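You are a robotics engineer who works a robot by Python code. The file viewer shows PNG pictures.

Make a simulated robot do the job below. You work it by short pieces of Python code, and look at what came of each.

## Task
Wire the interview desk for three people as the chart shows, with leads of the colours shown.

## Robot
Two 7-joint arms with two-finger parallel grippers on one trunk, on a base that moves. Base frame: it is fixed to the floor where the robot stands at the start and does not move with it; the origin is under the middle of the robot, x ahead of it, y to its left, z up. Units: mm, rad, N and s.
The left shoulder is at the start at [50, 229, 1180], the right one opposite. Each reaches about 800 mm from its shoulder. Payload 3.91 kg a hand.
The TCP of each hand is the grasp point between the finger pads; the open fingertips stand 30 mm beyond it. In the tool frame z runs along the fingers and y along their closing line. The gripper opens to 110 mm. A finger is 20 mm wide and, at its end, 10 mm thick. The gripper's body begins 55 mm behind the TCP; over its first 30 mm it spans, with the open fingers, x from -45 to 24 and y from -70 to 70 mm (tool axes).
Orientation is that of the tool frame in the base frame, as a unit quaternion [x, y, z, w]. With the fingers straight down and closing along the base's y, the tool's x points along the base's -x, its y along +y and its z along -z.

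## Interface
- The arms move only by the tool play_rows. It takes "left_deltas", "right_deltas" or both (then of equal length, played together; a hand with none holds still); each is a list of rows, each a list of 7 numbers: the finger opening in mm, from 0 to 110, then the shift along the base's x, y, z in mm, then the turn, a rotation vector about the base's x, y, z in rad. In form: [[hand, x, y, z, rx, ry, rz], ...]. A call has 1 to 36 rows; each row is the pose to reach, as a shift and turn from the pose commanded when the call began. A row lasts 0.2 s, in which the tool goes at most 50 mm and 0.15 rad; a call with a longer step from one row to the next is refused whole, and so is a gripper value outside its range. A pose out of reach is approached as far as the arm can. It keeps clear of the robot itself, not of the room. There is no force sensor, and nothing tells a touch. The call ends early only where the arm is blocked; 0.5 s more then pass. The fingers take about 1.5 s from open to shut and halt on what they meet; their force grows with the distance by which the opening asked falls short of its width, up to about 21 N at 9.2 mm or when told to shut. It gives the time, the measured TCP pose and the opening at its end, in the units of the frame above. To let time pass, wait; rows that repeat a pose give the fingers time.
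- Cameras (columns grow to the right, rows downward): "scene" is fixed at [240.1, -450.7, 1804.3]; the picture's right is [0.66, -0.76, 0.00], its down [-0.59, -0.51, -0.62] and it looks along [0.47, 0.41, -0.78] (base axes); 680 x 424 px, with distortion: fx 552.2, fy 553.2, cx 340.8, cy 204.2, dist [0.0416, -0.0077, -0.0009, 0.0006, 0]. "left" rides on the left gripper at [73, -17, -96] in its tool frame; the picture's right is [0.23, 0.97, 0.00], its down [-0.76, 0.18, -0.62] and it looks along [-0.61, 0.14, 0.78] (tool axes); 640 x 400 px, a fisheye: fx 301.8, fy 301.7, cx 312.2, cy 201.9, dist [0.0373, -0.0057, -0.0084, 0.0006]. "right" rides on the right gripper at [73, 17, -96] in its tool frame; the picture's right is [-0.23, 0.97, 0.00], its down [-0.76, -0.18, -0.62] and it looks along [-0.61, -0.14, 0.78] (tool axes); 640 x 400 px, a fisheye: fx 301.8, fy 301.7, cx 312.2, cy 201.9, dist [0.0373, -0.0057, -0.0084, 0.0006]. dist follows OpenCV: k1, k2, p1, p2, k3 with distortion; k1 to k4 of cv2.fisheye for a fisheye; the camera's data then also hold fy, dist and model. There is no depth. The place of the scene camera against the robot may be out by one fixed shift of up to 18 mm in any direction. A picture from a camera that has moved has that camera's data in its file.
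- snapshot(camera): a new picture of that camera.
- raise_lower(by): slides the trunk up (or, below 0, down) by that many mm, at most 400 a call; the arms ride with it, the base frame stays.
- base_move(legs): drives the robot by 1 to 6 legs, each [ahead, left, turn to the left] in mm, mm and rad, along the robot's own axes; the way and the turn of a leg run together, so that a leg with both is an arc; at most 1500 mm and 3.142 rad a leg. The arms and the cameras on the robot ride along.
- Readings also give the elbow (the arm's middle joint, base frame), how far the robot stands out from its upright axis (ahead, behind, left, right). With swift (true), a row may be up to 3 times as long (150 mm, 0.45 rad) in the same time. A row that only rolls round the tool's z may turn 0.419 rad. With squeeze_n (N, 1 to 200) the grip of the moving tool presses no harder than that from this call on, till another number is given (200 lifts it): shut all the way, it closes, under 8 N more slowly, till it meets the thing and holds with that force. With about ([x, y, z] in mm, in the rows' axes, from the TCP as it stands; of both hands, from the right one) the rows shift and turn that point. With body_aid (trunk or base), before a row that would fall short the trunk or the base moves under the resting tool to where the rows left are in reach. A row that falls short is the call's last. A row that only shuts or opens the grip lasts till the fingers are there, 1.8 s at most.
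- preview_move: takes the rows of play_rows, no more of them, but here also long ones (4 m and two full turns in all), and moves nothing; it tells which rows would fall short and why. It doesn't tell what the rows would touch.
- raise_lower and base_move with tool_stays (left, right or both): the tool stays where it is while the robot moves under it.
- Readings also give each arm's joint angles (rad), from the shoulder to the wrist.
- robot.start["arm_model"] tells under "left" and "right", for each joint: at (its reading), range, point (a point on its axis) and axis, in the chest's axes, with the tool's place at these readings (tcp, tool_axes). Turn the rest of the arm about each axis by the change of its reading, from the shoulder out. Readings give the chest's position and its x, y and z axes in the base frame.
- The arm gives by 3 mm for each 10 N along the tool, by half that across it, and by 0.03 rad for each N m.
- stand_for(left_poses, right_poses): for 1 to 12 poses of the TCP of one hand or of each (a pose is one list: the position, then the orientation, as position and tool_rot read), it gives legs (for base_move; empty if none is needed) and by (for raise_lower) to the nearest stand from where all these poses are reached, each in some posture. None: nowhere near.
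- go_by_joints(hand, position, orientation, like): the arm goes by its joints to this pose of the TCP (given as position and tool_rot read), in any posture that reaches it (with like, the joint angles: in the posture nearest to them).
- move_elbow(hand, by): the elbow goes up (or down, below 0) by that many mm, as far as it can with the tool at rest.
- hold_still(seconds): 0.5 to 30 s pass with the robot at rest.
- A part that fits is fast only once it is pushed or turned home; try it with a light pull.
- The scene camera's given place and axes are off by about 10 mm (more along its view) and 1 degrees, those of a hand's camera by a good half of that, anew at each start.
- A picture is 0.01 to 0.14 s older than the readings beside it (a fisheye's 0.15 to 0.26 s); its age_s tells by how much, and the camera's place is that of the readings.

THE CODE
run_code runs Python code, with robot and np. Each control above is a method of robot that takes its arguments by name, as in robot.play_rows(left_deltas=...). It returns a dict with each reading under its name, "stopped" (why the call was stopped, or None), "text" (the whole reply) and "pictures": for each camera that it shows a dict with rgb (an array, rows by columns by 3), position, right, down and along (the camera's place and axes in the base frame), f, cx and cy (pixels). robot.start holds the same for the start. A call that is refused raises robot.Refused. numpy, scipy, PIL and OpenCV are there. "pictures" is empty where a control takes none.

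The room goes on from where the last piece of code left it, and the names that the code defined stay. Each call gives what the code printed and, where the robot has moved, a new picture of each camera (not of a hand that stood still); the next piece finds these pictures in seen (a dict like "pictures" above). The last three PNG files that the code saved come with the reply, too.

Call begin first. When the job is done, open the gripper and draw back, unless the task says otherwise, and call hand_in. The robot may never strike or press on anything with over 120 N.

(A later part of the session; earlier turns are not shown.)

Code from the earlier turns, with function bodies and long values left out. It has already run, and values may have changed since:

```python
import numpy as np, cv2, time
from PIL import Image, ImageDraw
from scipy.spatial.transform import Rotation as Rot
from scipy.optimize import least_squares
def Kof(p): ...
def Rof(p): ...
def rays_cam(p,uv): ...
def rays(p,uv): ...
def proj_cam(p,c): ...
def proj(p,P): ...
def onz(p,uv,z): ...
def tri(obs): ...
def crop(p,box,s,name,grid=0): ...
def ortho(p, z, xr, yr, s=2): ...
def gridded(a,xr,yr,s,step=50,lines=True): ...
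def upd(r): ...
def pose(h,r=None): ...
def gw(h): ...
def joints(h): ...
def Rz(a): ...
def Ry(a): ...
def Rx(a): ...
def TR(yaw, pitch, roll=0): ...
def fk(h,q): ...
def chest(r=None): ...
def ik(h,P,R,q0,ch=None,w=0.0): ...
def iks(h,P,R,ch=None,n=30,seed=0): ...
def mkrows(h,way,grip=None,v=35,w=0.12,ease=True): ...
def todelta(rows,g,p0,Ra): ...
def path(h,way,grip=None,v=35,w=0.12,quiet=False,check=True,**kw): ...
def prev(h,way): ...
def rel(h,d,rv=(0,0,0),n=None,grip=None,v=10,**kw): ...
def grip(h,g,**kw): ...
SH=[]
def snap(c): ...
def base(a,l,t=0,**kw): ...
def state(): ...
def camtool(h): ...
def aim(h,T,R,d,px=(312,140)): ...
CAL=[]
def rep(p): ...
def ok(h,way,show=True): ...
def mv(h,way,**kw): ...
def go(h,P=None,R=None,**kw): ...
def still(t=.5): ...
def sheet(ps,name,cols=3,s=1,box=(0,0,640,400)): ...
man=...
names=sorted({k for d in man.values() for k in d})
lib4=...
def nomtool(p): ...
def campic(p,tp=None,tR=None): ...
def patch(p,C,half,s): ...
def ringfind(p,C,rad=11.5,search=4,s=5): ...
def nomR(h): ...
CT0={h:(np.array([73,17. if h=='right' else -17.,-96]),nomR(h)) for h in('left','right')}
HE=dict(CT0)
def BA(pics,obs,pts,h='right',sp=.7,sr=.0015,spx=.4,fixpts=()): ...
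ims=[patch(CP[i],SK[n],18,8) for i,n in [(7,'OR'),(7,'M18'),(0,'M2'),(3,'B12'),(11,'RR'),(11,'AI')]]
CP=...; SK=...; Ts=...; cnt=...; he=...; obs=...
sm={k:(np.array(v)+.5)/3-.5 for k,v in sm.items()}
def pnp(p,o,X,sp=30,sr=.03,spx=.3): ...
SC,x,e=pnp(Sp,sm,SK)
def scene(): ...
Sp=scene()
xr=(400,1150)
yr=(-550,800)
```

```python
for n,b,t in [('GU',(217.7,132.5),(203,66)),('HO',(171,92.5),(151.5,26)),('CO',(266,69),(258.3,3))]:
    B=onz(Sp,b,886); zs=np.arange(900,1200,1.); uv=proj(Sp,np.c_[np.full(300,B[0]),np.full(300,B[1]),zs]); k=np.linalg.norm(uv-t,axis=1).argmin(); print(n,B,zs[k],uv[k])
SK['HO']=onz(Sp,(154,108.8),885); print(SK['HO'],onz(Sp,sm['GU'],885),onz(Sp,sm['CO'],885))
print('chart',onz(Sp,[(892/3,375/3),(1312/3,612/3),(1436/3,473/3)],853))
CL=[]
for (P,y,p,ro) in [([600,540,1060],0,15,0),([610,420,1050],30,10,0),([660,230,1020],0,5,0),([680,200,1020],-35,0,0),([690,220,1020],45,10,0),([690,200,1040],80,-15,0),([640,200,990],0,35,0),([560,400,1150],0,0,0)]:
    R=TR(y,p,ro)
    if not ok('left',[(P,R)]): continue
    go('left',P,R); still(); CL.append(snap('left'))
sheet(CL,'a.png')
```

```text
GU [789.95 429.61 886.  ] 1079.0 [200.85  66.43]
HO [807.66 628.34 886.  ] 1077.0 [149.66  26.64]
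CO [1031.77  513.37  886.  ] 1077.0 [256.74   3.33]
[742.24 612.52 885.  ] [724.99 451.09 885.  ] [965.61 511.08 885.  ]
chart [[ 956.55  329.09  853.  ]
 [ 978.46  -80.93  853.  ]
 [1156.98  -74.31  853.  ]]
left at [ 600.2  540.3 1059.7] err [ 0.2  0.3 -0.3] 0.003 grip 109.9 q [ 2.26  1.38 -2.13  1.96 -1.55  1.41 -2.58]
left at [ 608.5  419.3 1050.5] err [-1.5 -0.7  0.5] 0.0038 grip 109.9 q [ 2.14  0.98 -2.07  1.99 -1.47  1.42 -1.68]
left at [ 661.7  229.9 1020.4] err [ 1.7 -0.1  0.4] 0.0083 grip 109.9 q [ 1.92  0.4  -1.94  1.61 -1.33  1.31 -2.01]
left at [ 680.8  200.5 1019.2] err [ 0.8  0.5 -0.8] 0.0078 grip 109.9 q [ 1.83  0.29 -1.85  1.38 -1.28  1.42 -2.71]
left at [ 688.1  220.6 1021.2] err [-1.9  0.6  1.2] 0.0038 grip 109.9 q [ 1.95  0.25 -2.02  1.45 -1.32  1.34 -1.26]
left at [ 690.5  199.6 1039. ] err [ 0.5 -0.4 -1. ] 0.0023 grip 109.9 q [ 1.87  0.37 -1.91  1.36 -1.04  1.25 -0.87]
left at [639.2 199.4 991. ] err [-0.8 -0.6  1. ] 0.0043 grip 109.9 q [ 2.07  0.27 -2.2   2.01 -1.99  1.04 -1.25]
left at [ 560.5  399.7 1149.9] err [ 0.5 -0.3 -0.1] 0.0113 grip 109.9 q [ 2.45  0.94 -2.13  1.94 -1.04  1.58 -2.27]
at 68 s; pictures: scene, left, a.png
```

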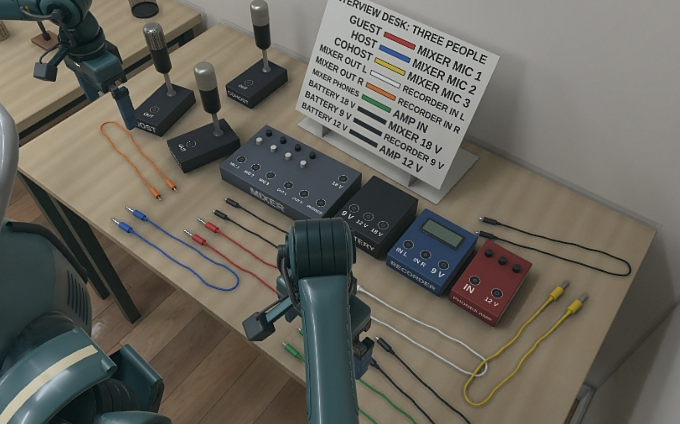

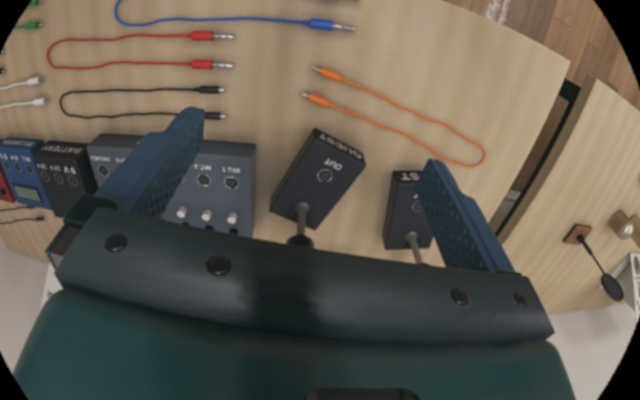

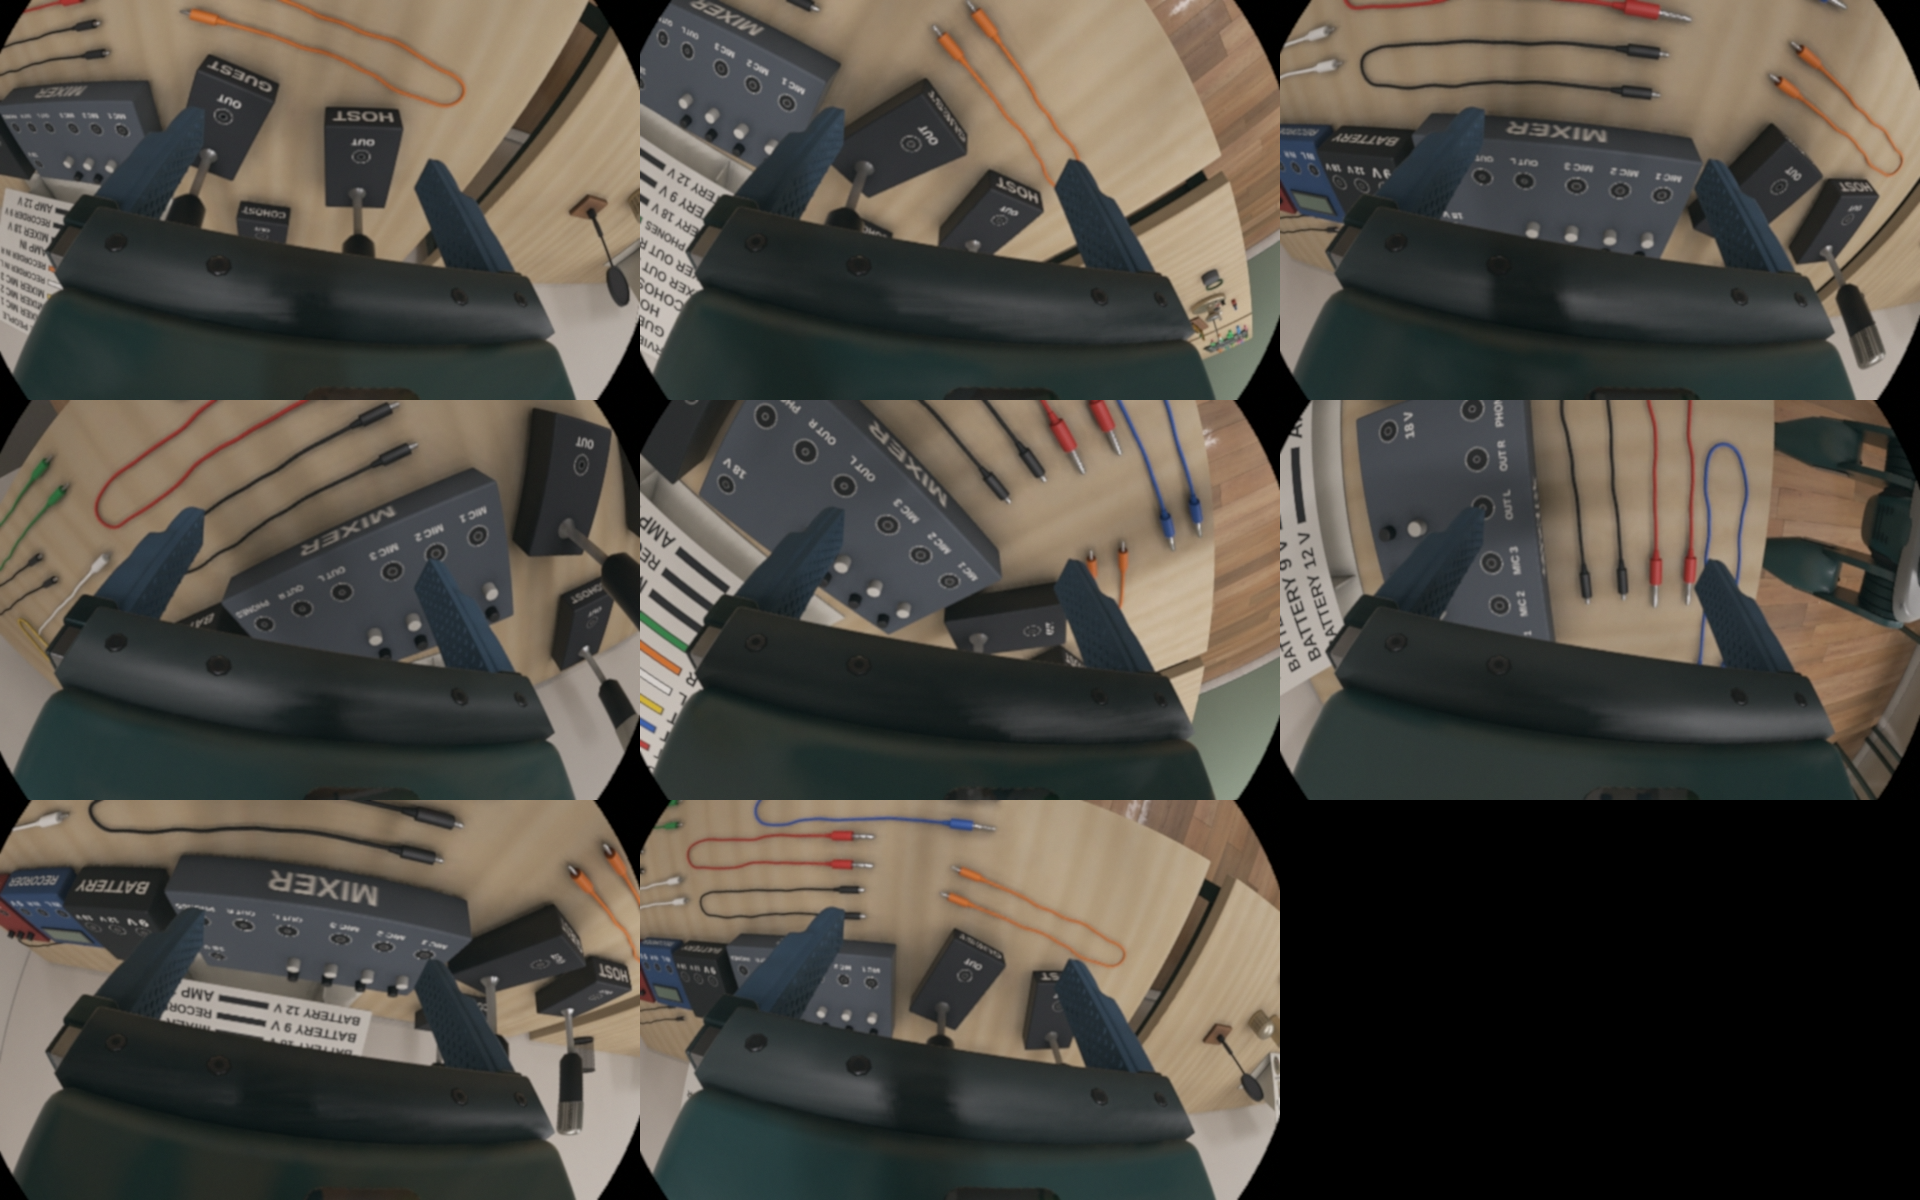

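```python
manL={0:dict(GU=(224,116),HO=(361,156),M1=(122,130),M2=(96,129),M3=(73,128),OL=(50,128),CO=(262,240)),
1:dict(M1=(147,102),M2=(112,84),M3=(81,67),OL=(47,49),OR=(23,37),GU=(271,143),HO=(360,219)),
2:dict(OR=(202,176),OL=(244,180),M3=(296,185),M2=(340,190),M1=(382,194),GU=(499,186),HO=(574,217)),
3:dict(PH=(264,224),OR=(301,208),OL=(342,192),M3=(392,170),M2=(435,152),M1=(478,135),GU=(581,64)),
4:dict(PH=(126,16),OR=(165,51),OL=(204,85),M3=(247,124),M2=(280,154),M1=(309,181),M18=(86,83),GU=(391,230)),
5:dict(OR=(197,59),M3=(212,163),M2=(220,205),M18=(108,31)),
6:dict(OR=(244,125),OL=(287,130),M3=(340,139),M2=(384,146),M1=(424,153),GU=(539,165)),
7:dict(M1=(231,183),M2=(204,180),GU=(325,175),PH=(104,170))}
del manL[0]['CO']
CT0['left']=(np.mean([p['tR'].T@(p['position']-p['tp']) for p in CL],0),nomR('left'))
SK['GU']=np.array([725.4,452,885.]);SK['CO']=np.array([965.6,511,885.])
fix=[n for n in SK if n not in('GU','HO')]
he,Ts,SK=BA(CL,manL,SK,'left',spx=.8,fixpts=fix); HE['left']=he
for it in range(2):
    CPL=[campic(p,*t) for p,t in zip(CL,Ts)]; obsL={}
    for i,d in manL.items():
        obsL[i]={}
        for n in d:
            X,q=ringfind(CPL[i],SK[n],10.4,3)
            if X is not None and q>.5: obsL[i][n]=proj(CPL[i],X)[0]
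    print({i:len(d) for i,d in obsL.items()})
    he,Ts,SK=BA(CL,obsL,SK,'left',spx=.25,fixpts=fix); HE['left']=he
CPL=[campic(p,*t) for p,t in zip(CL,Ts)]
print(SK['GU'],SK['HO'],HE['left'])
# table height from plug centres
print(tri([(CP[3],(508,63)),(CPL[4],(423,29)),(CPL[5],(376,171)),(CP[8],(240,46))]))
crop(CP[3],(440,0,640,180),7,'a.png',10)
```

```text
rms px 0.5150264079527891 he [-6.01 -0.61 -2.52] [ 0.27 -0.24 -0.15] sd [1.08 1.07 0.8 ] [0.17 0.21 0.11]
pose corr rms [0.2  0.4  0.37] [0.2  0.24 0.63]
{0: 3, 1: 6, 2: 6, 3: 7, 4: 8, 5: 4, 6: 3, 7: 1}
code11:63: RuntimeWarning: invalid value encountered in sqrt
  print('rms px',np.sqrt((f(s.x,True)**2).mean()),'he',s.x[:3],np.degrees(s.x[3:6]),'sd',np.sqrt(np.diag(cov))[:3],np.degrees(np.sqrt(np.diag(cov))[3:6]))
rms px 0.05130390534165199 he [-5.93 -1.05 -2.46] [ 0.17 -0.21 -0.2 ] sd [0.62 0.62 0.5 ] [0.1  0.11 0.06]
pose corr rms [0.33 0.4  0.39] [0.36 0.34 0.36]
{0: 2, 1: 6, 2: 6, 3: 7, 4: 8, 5: 4, 6: 4, 7: 1}
Traceback (most recent call last):
  File "code15", line 23, in <module>
    he,Ts,SK=BA(CL,obsL,SK,'left',spx=.25,fixpts=fix); HE['left']=he
             ~~^^^^^^^^^^^^^^^^^^^^^^^^^^^^^^^^^^^^^^
  File "code11", line 62, in BA
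    s=least_squares(f,x0,loss='soft_l1',x_scale='jac'); cov=np.linalg.inv(s.jac.T@s.jac)
                                                            ~~~~~~~~~~~~~^^^^^^^^^^^^^^^
numpy.linalg.LinAlgError: Singular matrix
at 68 s; pictures: none, as the robot has not moved
```

```python
print(SK['GU'],SK['HO'])
for i in (0,1,2):
    print(onz(CPL[i],manL[i]['HO'],885), onz(CPL[i],manL[i]['GU'],885), ringfind(CPL[i],np.array([742,613,885.]),10.4,5),ringfind(CPL[i],np.array([725.4,452,885.]),10.4,5))
SK['HO']=np.array([742,613,885.])
Image.fromarray(np.hstack([patch(CPL[i],SK[n],25,6) for i in (0,1,2) for n in('HO','GU')])).save('b.png')
print(tri([(CP[3],(508,63)),(CPL[4],(423,29)),(CPL[5],(376,171)),(CP[8],(240,46))]))
crop(CP[3],(440,0,640,180),7,'a.png',10)
```

```text
[725.74 453.96 882.45] [795.56 638.87 824.91]
[740.13 616.64 885.  ] [722.93 456.04 885.  ] (array([740.63, 616.46, 885.  ]), np.float32(0.6932138)) (array([723.53, 454.69, 885.  ]), np.float32(0.7969667))
[739.26 614.7  885.  ] [723.08 452.97 885.  ] (array([741.49, 614.95, 885.  ]), np.float32(0.54108745)) (array([723.96, 453.06, 885.  ]), np.float32(0.78110766))
[734.65 624.48 885.  ] [723.29 451.14 885.  ] (array([741.38, 613.69, 885.  ]), np.float32(0.5651683)) (array([724.15, 451.39, 885.  ]), np.float32(0.808619))
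(array([604.94, 257.58, 829.78]), array([5.53, 1.9 , 1.65, 5.06]))
at 68 s; pictures: b.png, a.png
```

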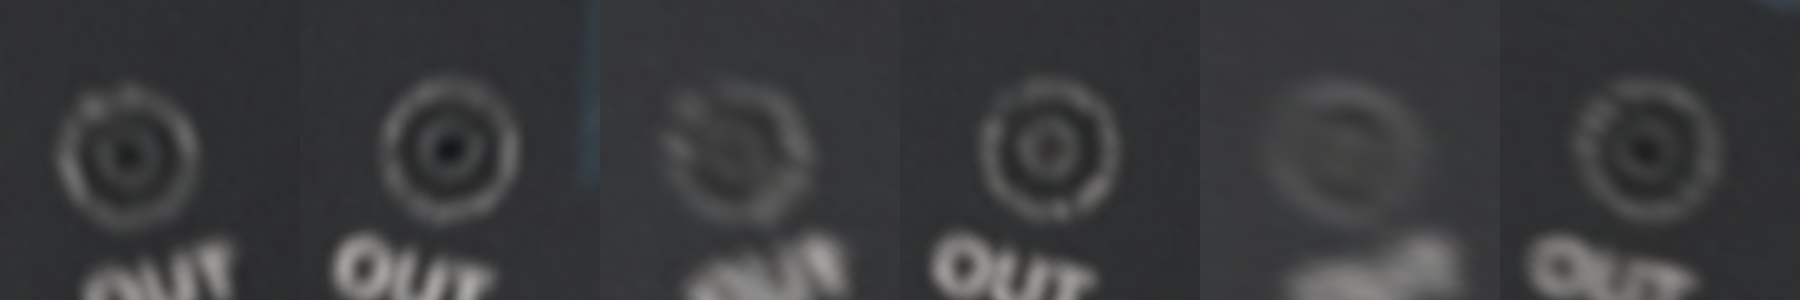

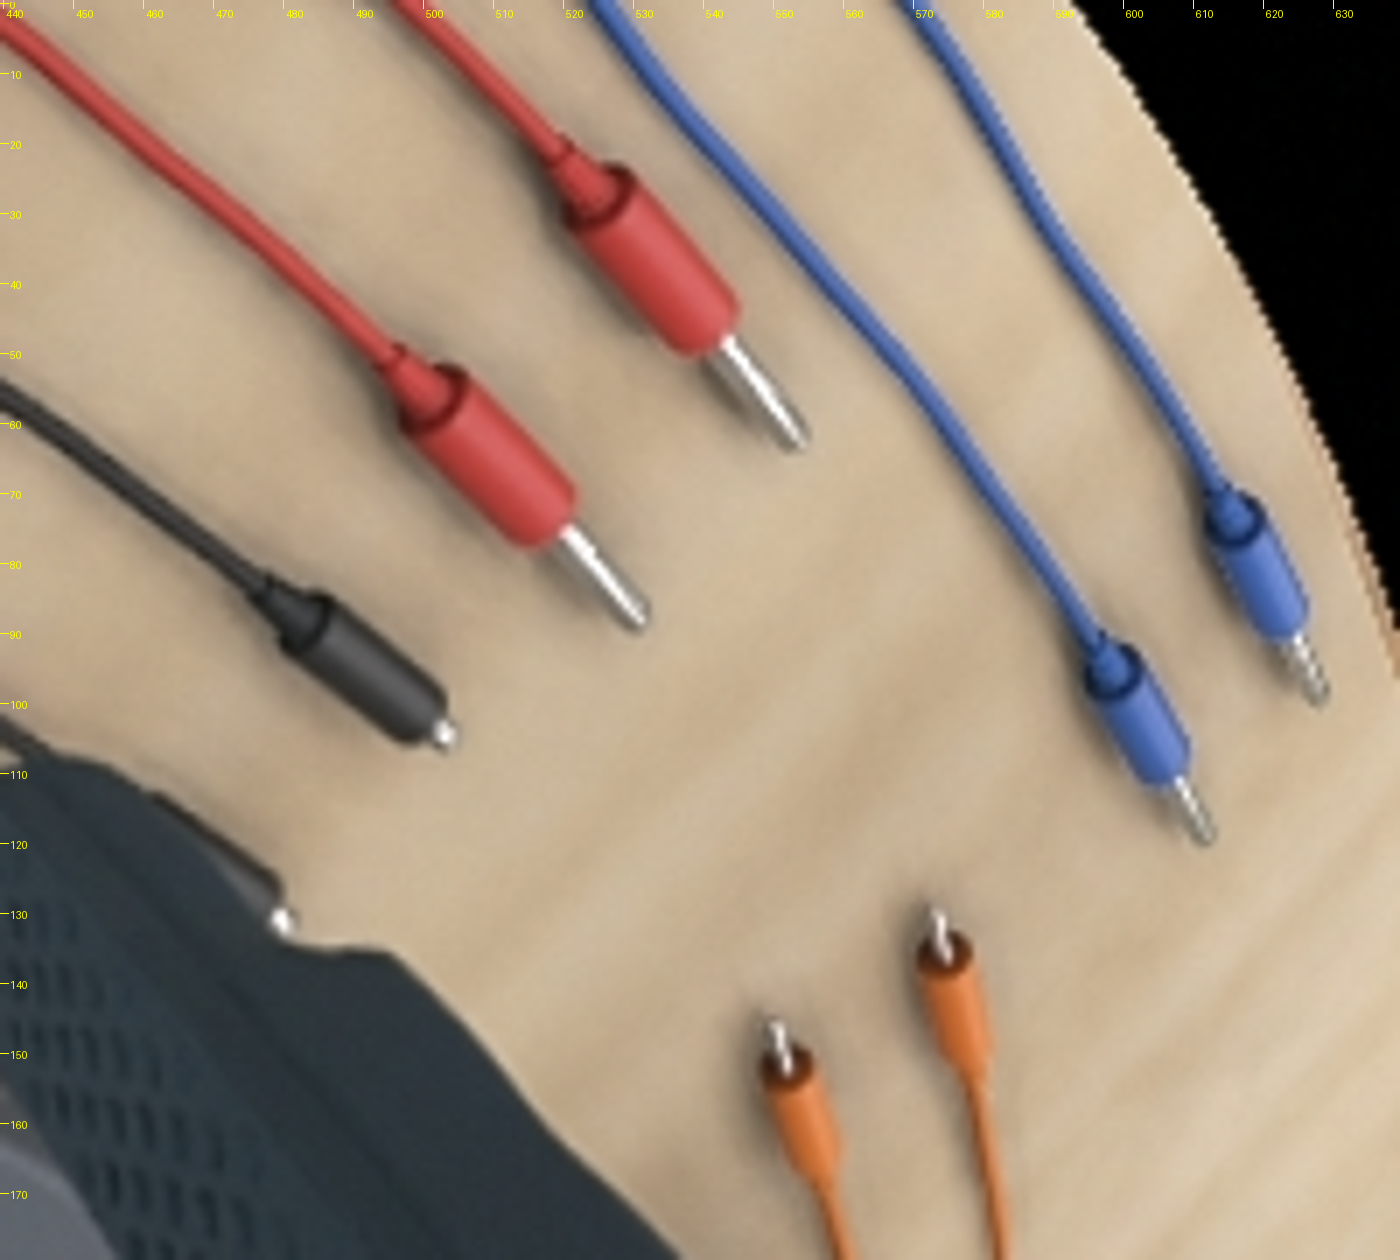

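```python
SK['GU']=np.array([725.7,453.6,882.5]); SK['HO']=np.array([743,617.,882.5]); SK['CO']=onz(Sp,sm['CO'],882.5)
xr=(545,705);yr=(190,310)
rows=[]
for z in (857,845):
    rows.append(np.hstack([np.array(gridded(ortho(p,z,xr,yr,3),xr,yr,3,20)) for p in (CP[3],CP[8],CPL[4],CPL[5],Sp)]))
Image.fromarray(np.vstack(rows)).save('a.png')
```

```text
at 68 s; pictures: a.png
```

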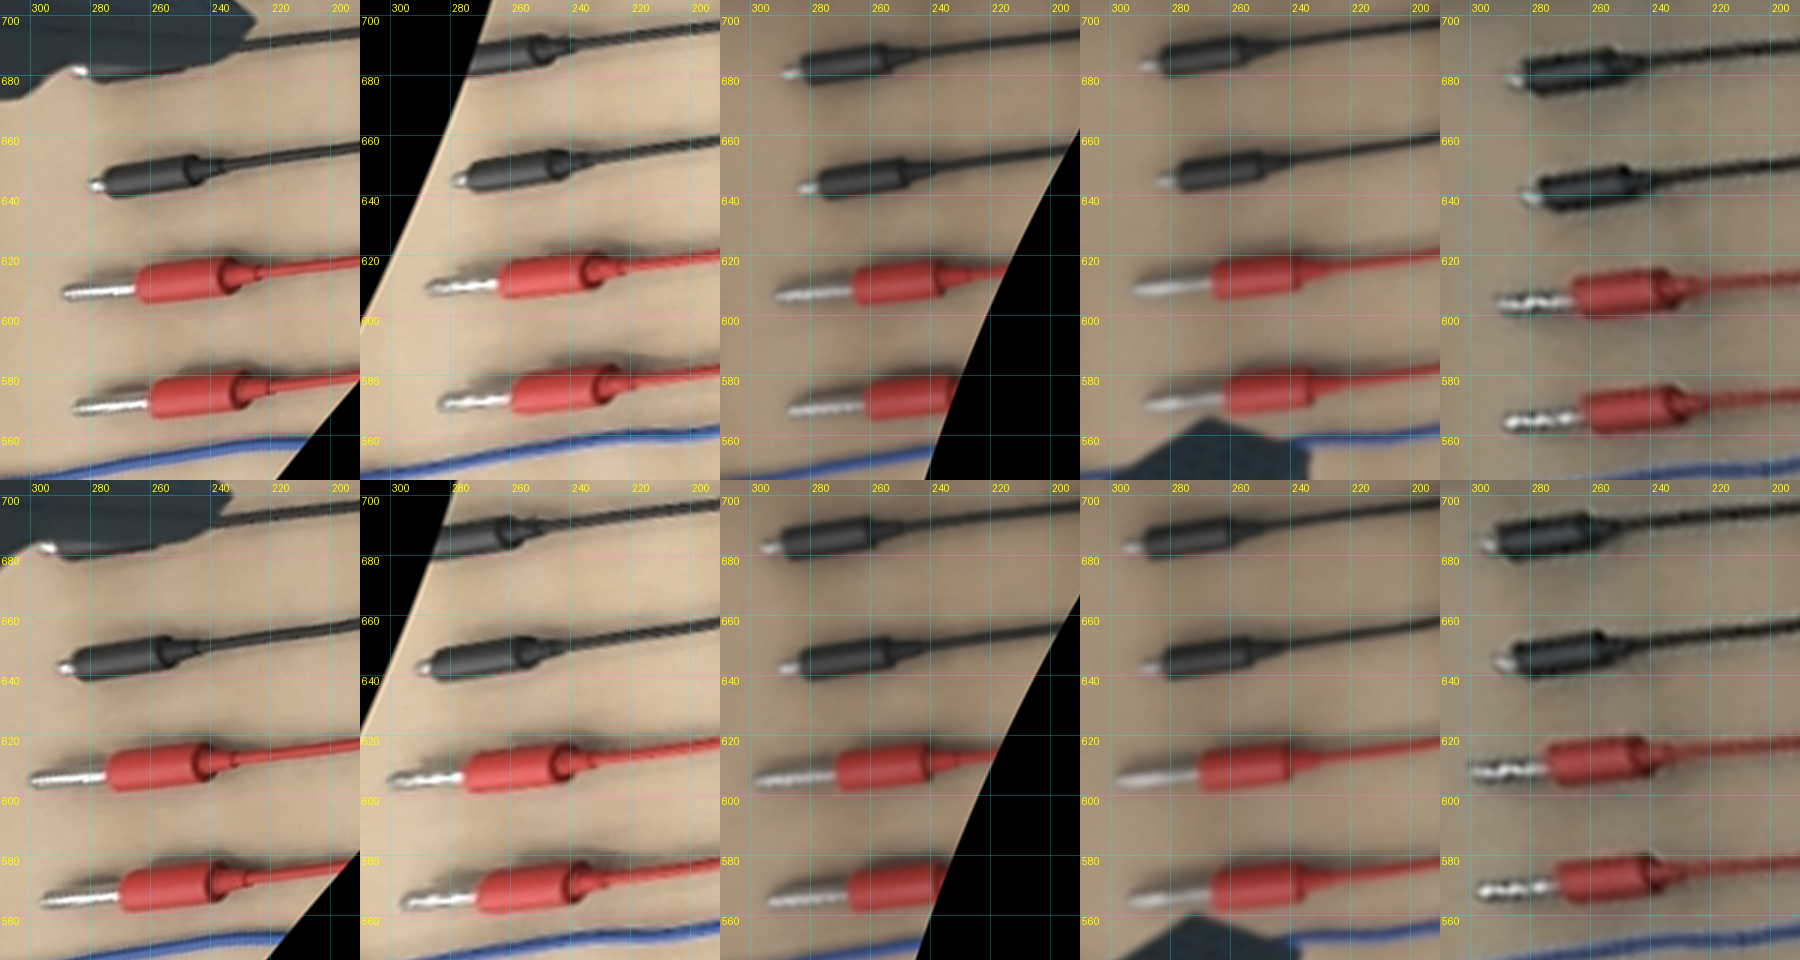

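```python
ZT=842.3
def toolcam(p):
    return campic(p,np.zeros(3),np.eye(3))
def draw(p,box,s,lines,name=None,grid=0,pts=()):
    im=crop(p,box,s,None,grid); d=ImageDraw.Draw(im)
    for L,col in lines:
        L=np.array(L,float); L=np.vstack([np.linspace(L[i],L[i+1],8) for i in range(len(L)-1)])
        uv=(proj(p,L)-box[:2]+.5)*s; d.line([tuple(x) for x in uv],fill=col,width=1)
    for X,col in pts:
        u,v=(proj(p,X)[0]-box[:2]+.5)*s; d.ellipse([u-2,v-2,u+2,v+2],fill=col)
    if name: im.save(name)
    return im
def fing(g): return [([(10,s*g/2,-30),(10,s*g/2,30),(-10,s*g/2,30),(-10,s*g/2,-30)],'yellow') for s in(1,-1)]+[([(10,s*g/2,30),(10,s*(g/2+10),30),(10,s*(g/2+10),10)],'red') for s in(1,-1)]
p=toolcam(snap('right')); a=draw(p,(120,80,540,280),4,fing(110))
print(grip('right',14)); still()
p=toolcam(snap('right')); b=draw(p,(210,80,420,280),4,fing(gw('right')))
print(grip('left',14)); still()
p=toolcam(snap('left')); c=draw(p,(210,80,420,280),4,fing(gw('left')))
Image.fromarray(np.vstack([np.array(a),np.hstack([np.array(b),np.array(c)])])).save('a.png')
```

```text
13.5
14.3
at 73 s; pictures: scene, right, left, a.png
```

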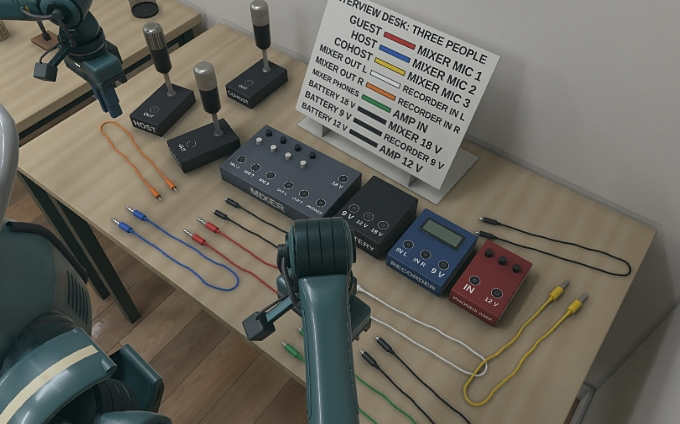

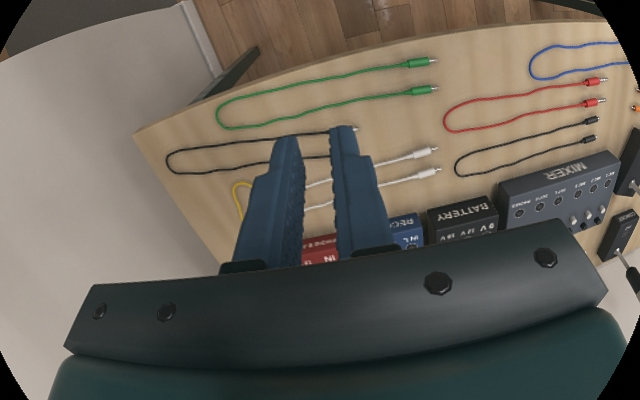

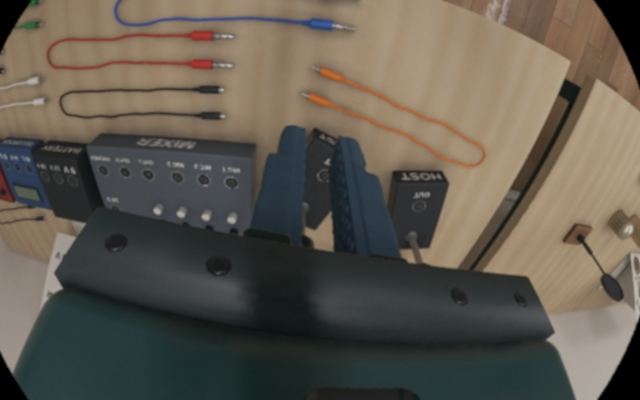

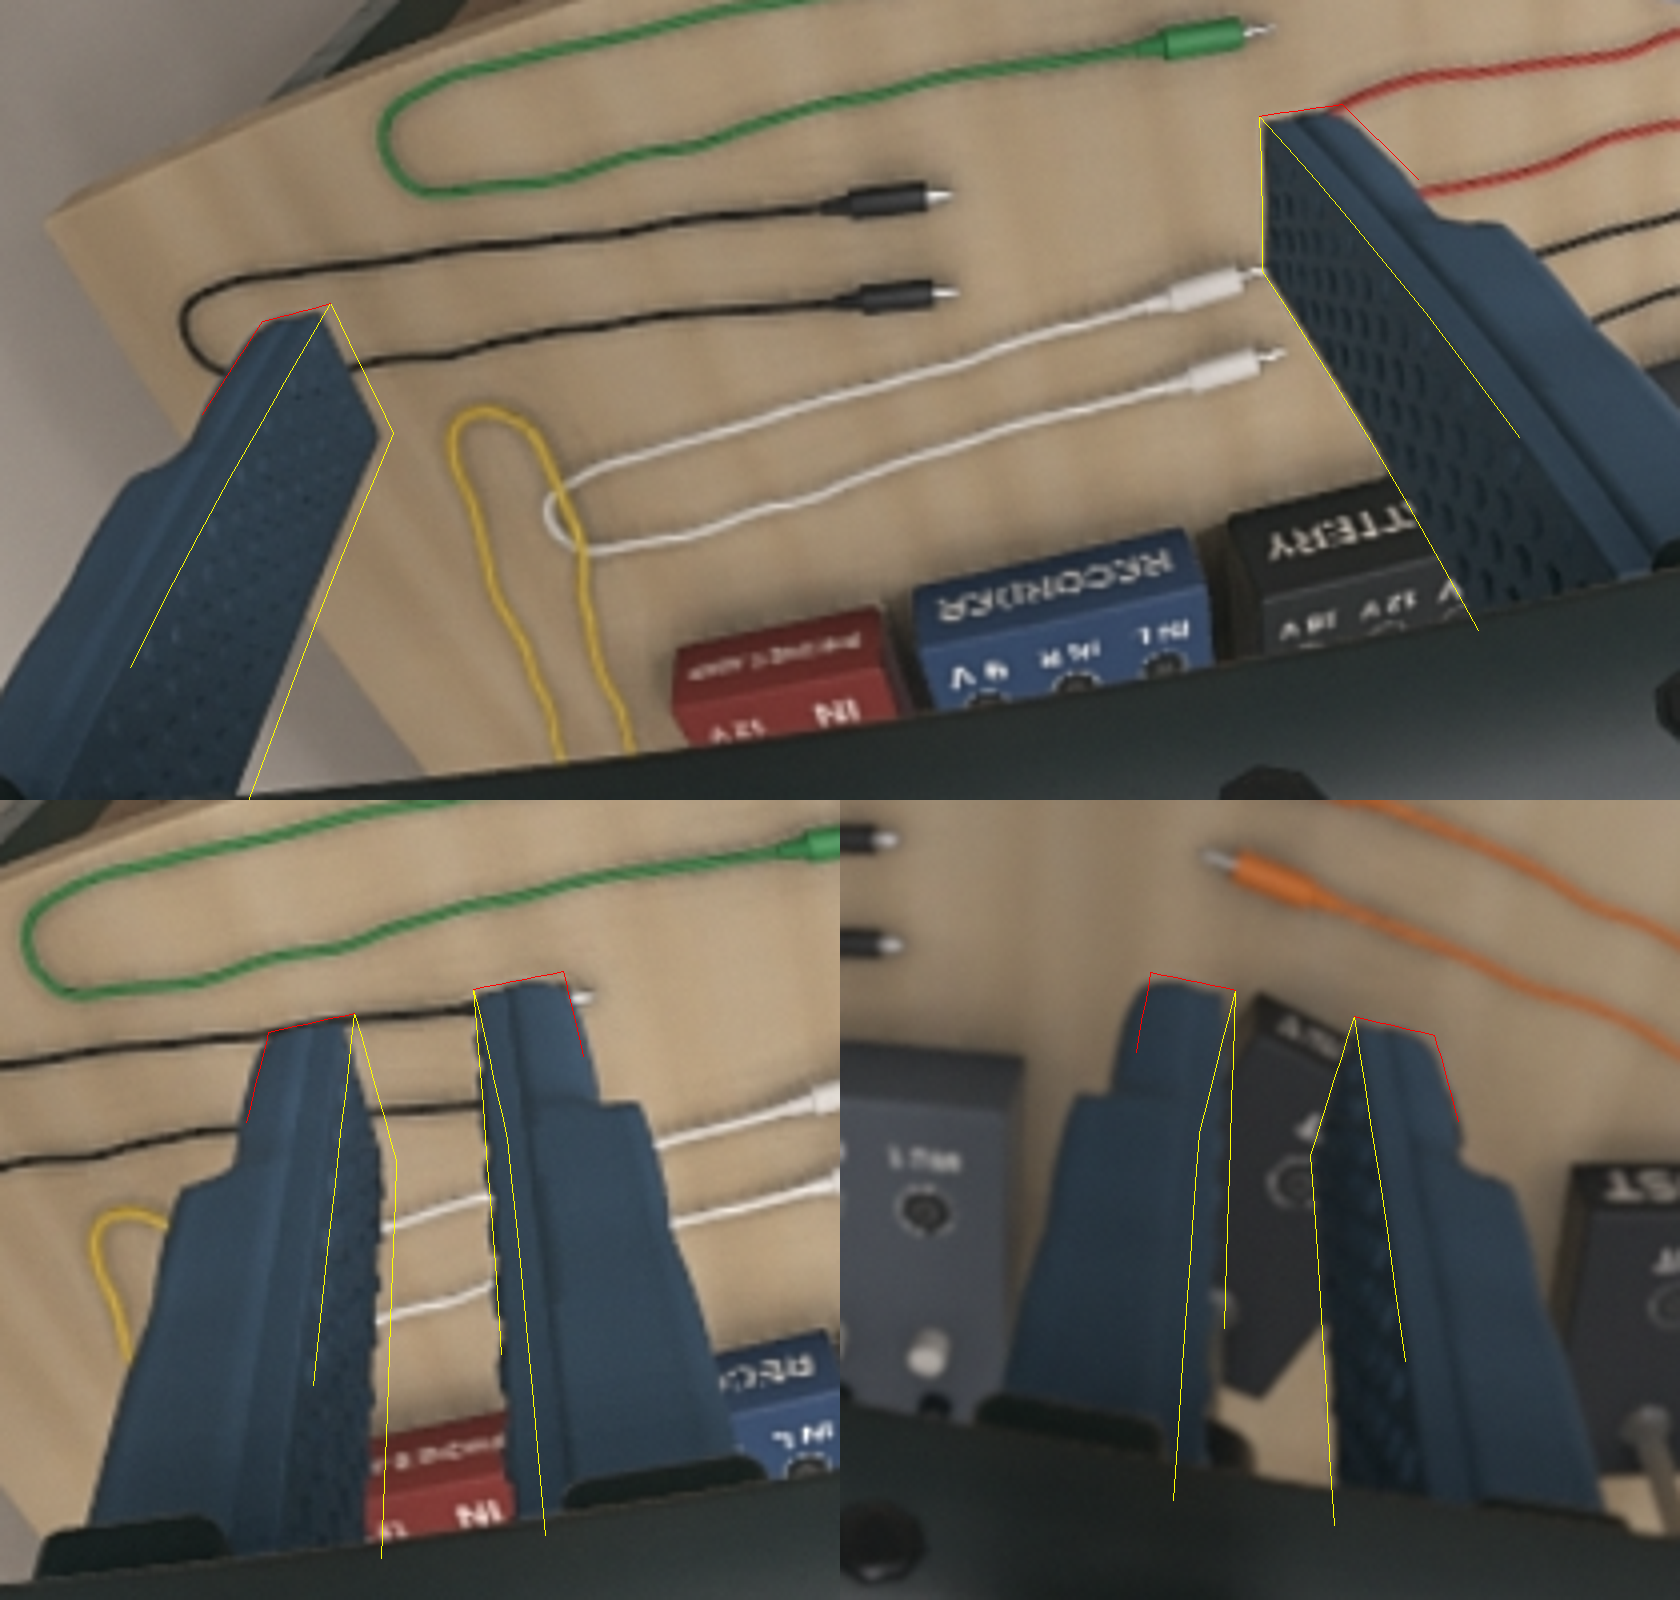

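```python
HE['right']=(HE['right'][0]+np.array([0,.6,0]),HE['right'][1])
go('left',[400,480,1200],TR(0,0))
go('right',[480,-100,1100],TR(-45,-20))
base(0,200); still(1)
def pickpose(F,head,r,L,th=45,back=None,clr=1.2):
    # F: centre of the body's front face, head: heading of the pin (deg); returns TCP, R
    a=np.array([np.cos(np.radians(head)),np.sin(np.radians(head)),0]); R=TR(head-180,-(90-th))
    s,c=np.sin(np.radians(th)),np.cos(np.radians(th)); hgt=r-clr
    G=np.array(F,float); G[2]=ZT+r; G=G-a*(back or L-7.5)
    up=np.array([c,0,-s]); at=np.array([s,0,c])
    Gt=np.array([-10,0,30.])+up*hgt+at*hgt*.5*(s/c-c/s)
    return G-R@Gt,R
P,R=pickpose([609.5,268,0],96,7,28); print(P,R)
grip('right',28)
go('right',P+[0,0,45],R); still()
p=campic(snap('right')); xr=(555,665);yr=(205,315)
gridded(ortho(p,ZT+7,xr,yr,9),xr,yr,9,10,False).save('a.png')
```

```text
PREVIEW 2 left hand would fall short: row 2 (row 2: joint 1, 6 at its end (1 is at the shoulder); short by 14.0 mm and 0.0 rad; another posture of the arm reaches the last pose; with body_aid the robot looks for a place from which the rows are in reach)
Traceback (most recent call last):
  File "code19", line 3, in <module>
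    go('left',[400,480,1200],TR(0,0))
    ~~^^^^^^^^^^^^^^^^^^^^^^^^^^^^^^^
RuntimeError: preview says short
at 73 s; pictures: scene
```

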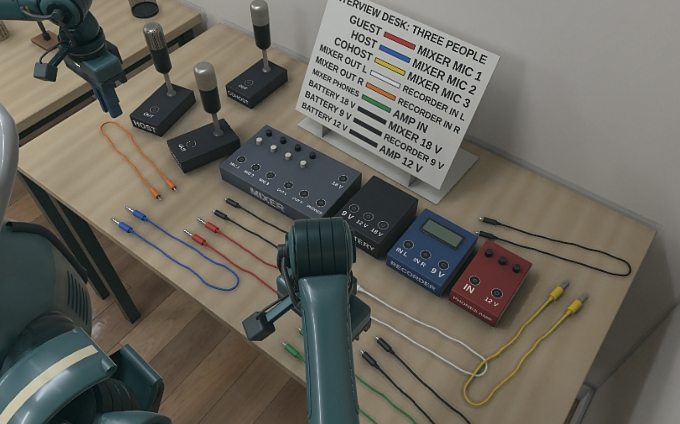

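```python
go('left',[500,480,1200],TR(0,15))
go('right',[520,-100,1080],TR(-45,-20))
base(0,200); still(1)
def pickpose(F,head,r,L,th=45,back=None,clr=1.2):
    a=np.array([np.cos(np.radians(head)),np.sin(np.radians(head)),0]); R=TR(head-180,-(90-th))
    s,c=np.sin(np.radians(th)),np.cos(np.radians(th)); hgt=r-clr
    G=np.array(F,float); G[2]=ZT+r; G=G-a*(back or L-7.5)
    up=np.array([c,0,-s]); at=np.array([s,0,c])
    Gt=np.array([-10,0,30.])+up*hgt+at*hgt*.5*(s/c-c/s)
    return G-R@Gt,R
P,R=pickpose([609.5,268,0],96,7,28); print(P,R)
grip('right',28)
go('right',P+[0,0,45],R); still()
p=campic(snap('right')); xr=(555,665);yr=(205,315)
gridded(ortho(p,ZT+7,xr,yr,9),xr,yr,9,10,False).save('a.png')
```

```text
left at [ 499.2  481.  1201.4] err [-0.8  1.   1.4] 0.0041 grip 14.3 q [ 2.71  1.35 -2.02  2.15 -1.2   1.81 -2.34]
right at [ 520.2 -100.1 1079.9] err [ 0.2 -0.1 -0.1] 0.0044 grip 13.5 q [ 1.78  1.17 -1.54  2.   -1.04  1.7  -1.45]
base None [166.7, 347.3, 0.003] [451.0, 295.0, 593.0, 569.0]
[613.12 233.55 871.78] [[-0.07  0.99 -0.07]
 [ 0.7   0.1   0.7 ]
 [ 0.71  0.   -0.71]]
right at [612.2 233.8 916.8] err [-0.92  0.25  0.02] 0.0061 grip 28.5 q [ 1.33  0.89 -1.65  1.72 -1.03  0.88 -1.16]
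at 84 s; pictures: scene, right, left, a.png
```

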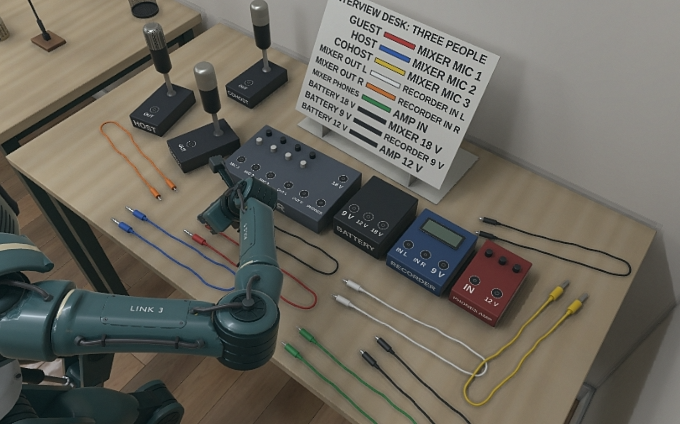

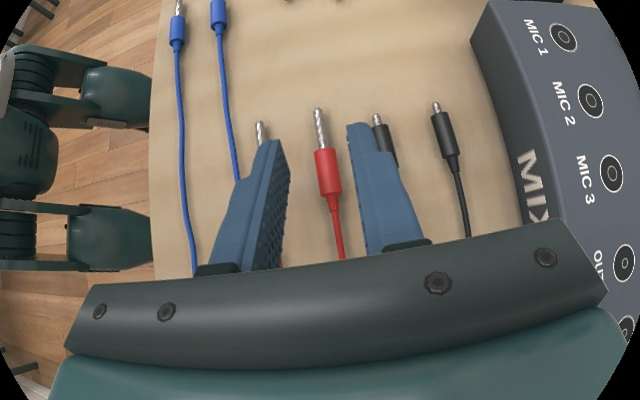

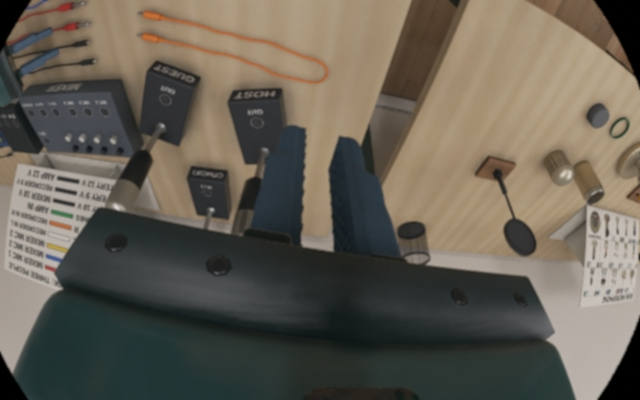

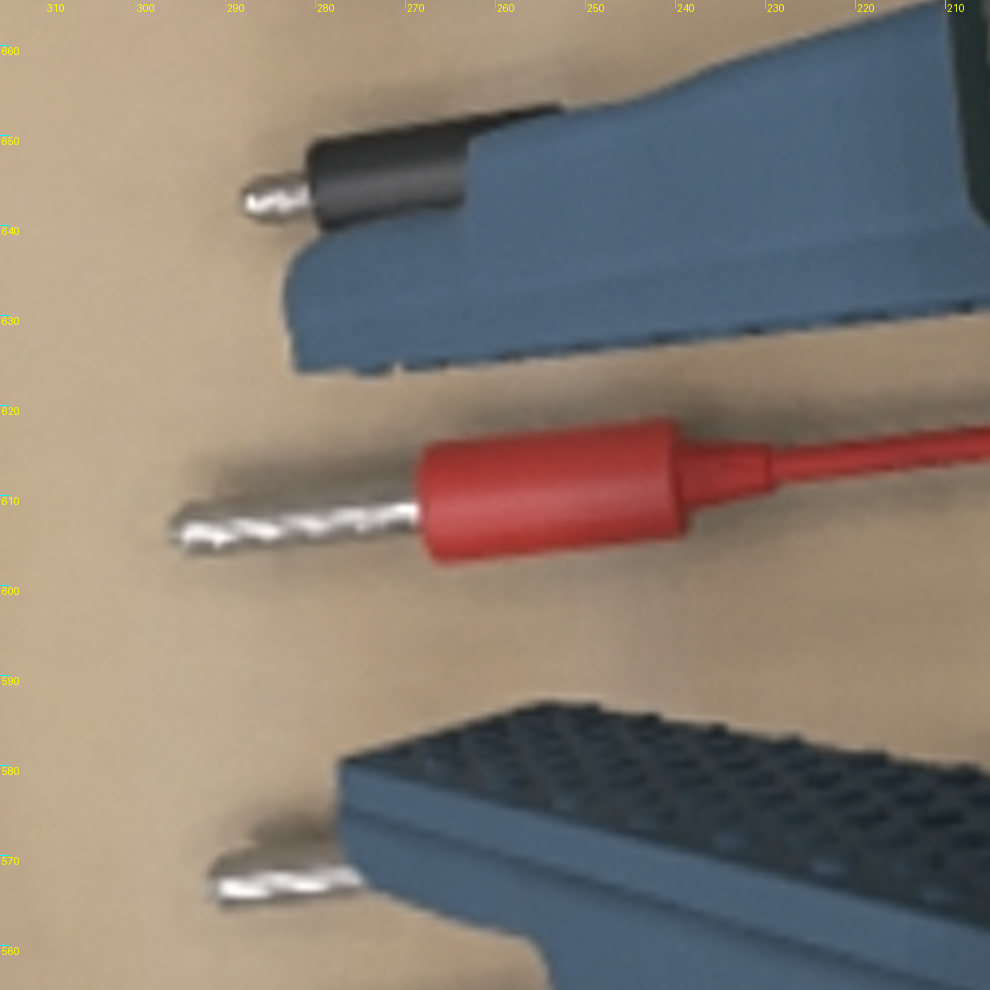

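```python
lib5=r'''
def locate(p0,use=None,verbose=False,thr=.62,sp=.6,sr=.0012):
    # refine a hand picture's pose on the socket rings that it shows
    p=campic(p0); tp,tR=p['tp'],p['tR']; q=p; o={}
    for it in range(2):
        o={}
        for n in (use or SK):
            uv=proj(q,SK[n])[0]; d=SK[n]-q['position']
            if not(10<uv[0]<630 and 10<uv[1]<285) or np.linalg.norm(d)>420 or -d[2]/np.linalg.norm(d)<.25 or d@q['along']<0: continue
            X,c=ringfind(q,SK[n],10.4,3 if it==0 else 1.5)
            if X is not None and c>thr: o[n]=proj(q,X)[0]
        if not o: break
        mk=lambda x: campic(p0,tp+x[:3],Rot.from_rotvec(x[3:]).as_matrix()@tR)
        f=lambda x: np.r_[((proj(mk(x),[SK[n] for n in o])-np.array(list(o.values())))/.15).ravel(),x[:3]/sp,x[3:]/sr]
        s=least_squares(f,np.zeros(6),loss='soft_l1',x_scale='jac'); q=mk(s.x)
    if verbose and o: print('locate',list(o),'corr',s.x[:3],s.x[3:]*1000,'res',np.abs(f(s.x)[:-6]).max().round(2)*.15)
    q['rings']=o
    return q
def look(h,**kw):
    still(); return locate(snap(h),**kw)
def pickpose(F,head,r,L,th=45,back=None,clr=1.2):
    a=np.array([np.cos(np.radians(head)),np.sin(np.radians(head)),0]); R=TR(head-180,-(90-th))
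    s,c=np.sin(np.radians(th)),np.cos(np.radians(th)); hgt=r-clr
    G=np.array(F,float); G[2]=ZT+r; G=G-a*(back or L-7.5)
    up=np.array([c,0,-s]); at=np.array([s,0,c])
    Gt=np.array([-10,0,30.])+up*hgt+at*hgt*.5*(s/c-c/s)
    return G-R@Gt,R
'''
open('lib5.py','w').write(lib5); exec(lib5)
P,R=pickpose([609.8,267.3,0],96,6.5,28); print(P)
go('right',P+[0,0,6],R,v=12)
for k in range(6):
    q=look('right',verbose=True); print(k,pose('right')[0],q['tp'],'corner',q['tp']+q['tR']@[-10,0,30])
    if k<5: rel('right',[0,0,-1.5])
crop(q,(230,40,430,260),4,'a.png',10)
```

```text
[613.42 232.85 871.78]
right at [611.7 232.9 876.8] err [-1.72  0.05 -0.98] 0.0026 grip 28.5 q [ 1.25  0.86 -1.65  1.66 -1.04  0.84 -1.23]
0 [611.7 232.9 877. ] [613.14 232.56 876.96] corner [611.56 246.61 848.68]
1 [613.2 232.3 876.4] [614.23 232.45 876.4 ] corner [612.68 246.47 848.1 ]
2 [613.1 234.3 875.3] [614.33 233.48 874.8 ] corner [612.78 247.53 846.51]
3 [613.3 232.5 873.2] [613.83 233.09 873.26] corner [612.27 247.14 844.97]
4 [613.1 234.  873.2] [614.18 233.54 872.66] corner [612.61 247.59 844.37]
5 [614.  234.  871.8] [614.48 233.54 870.71] corner [612.89 247.59 842.43]
at 92 s; pictures: scene, right, a.png
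```

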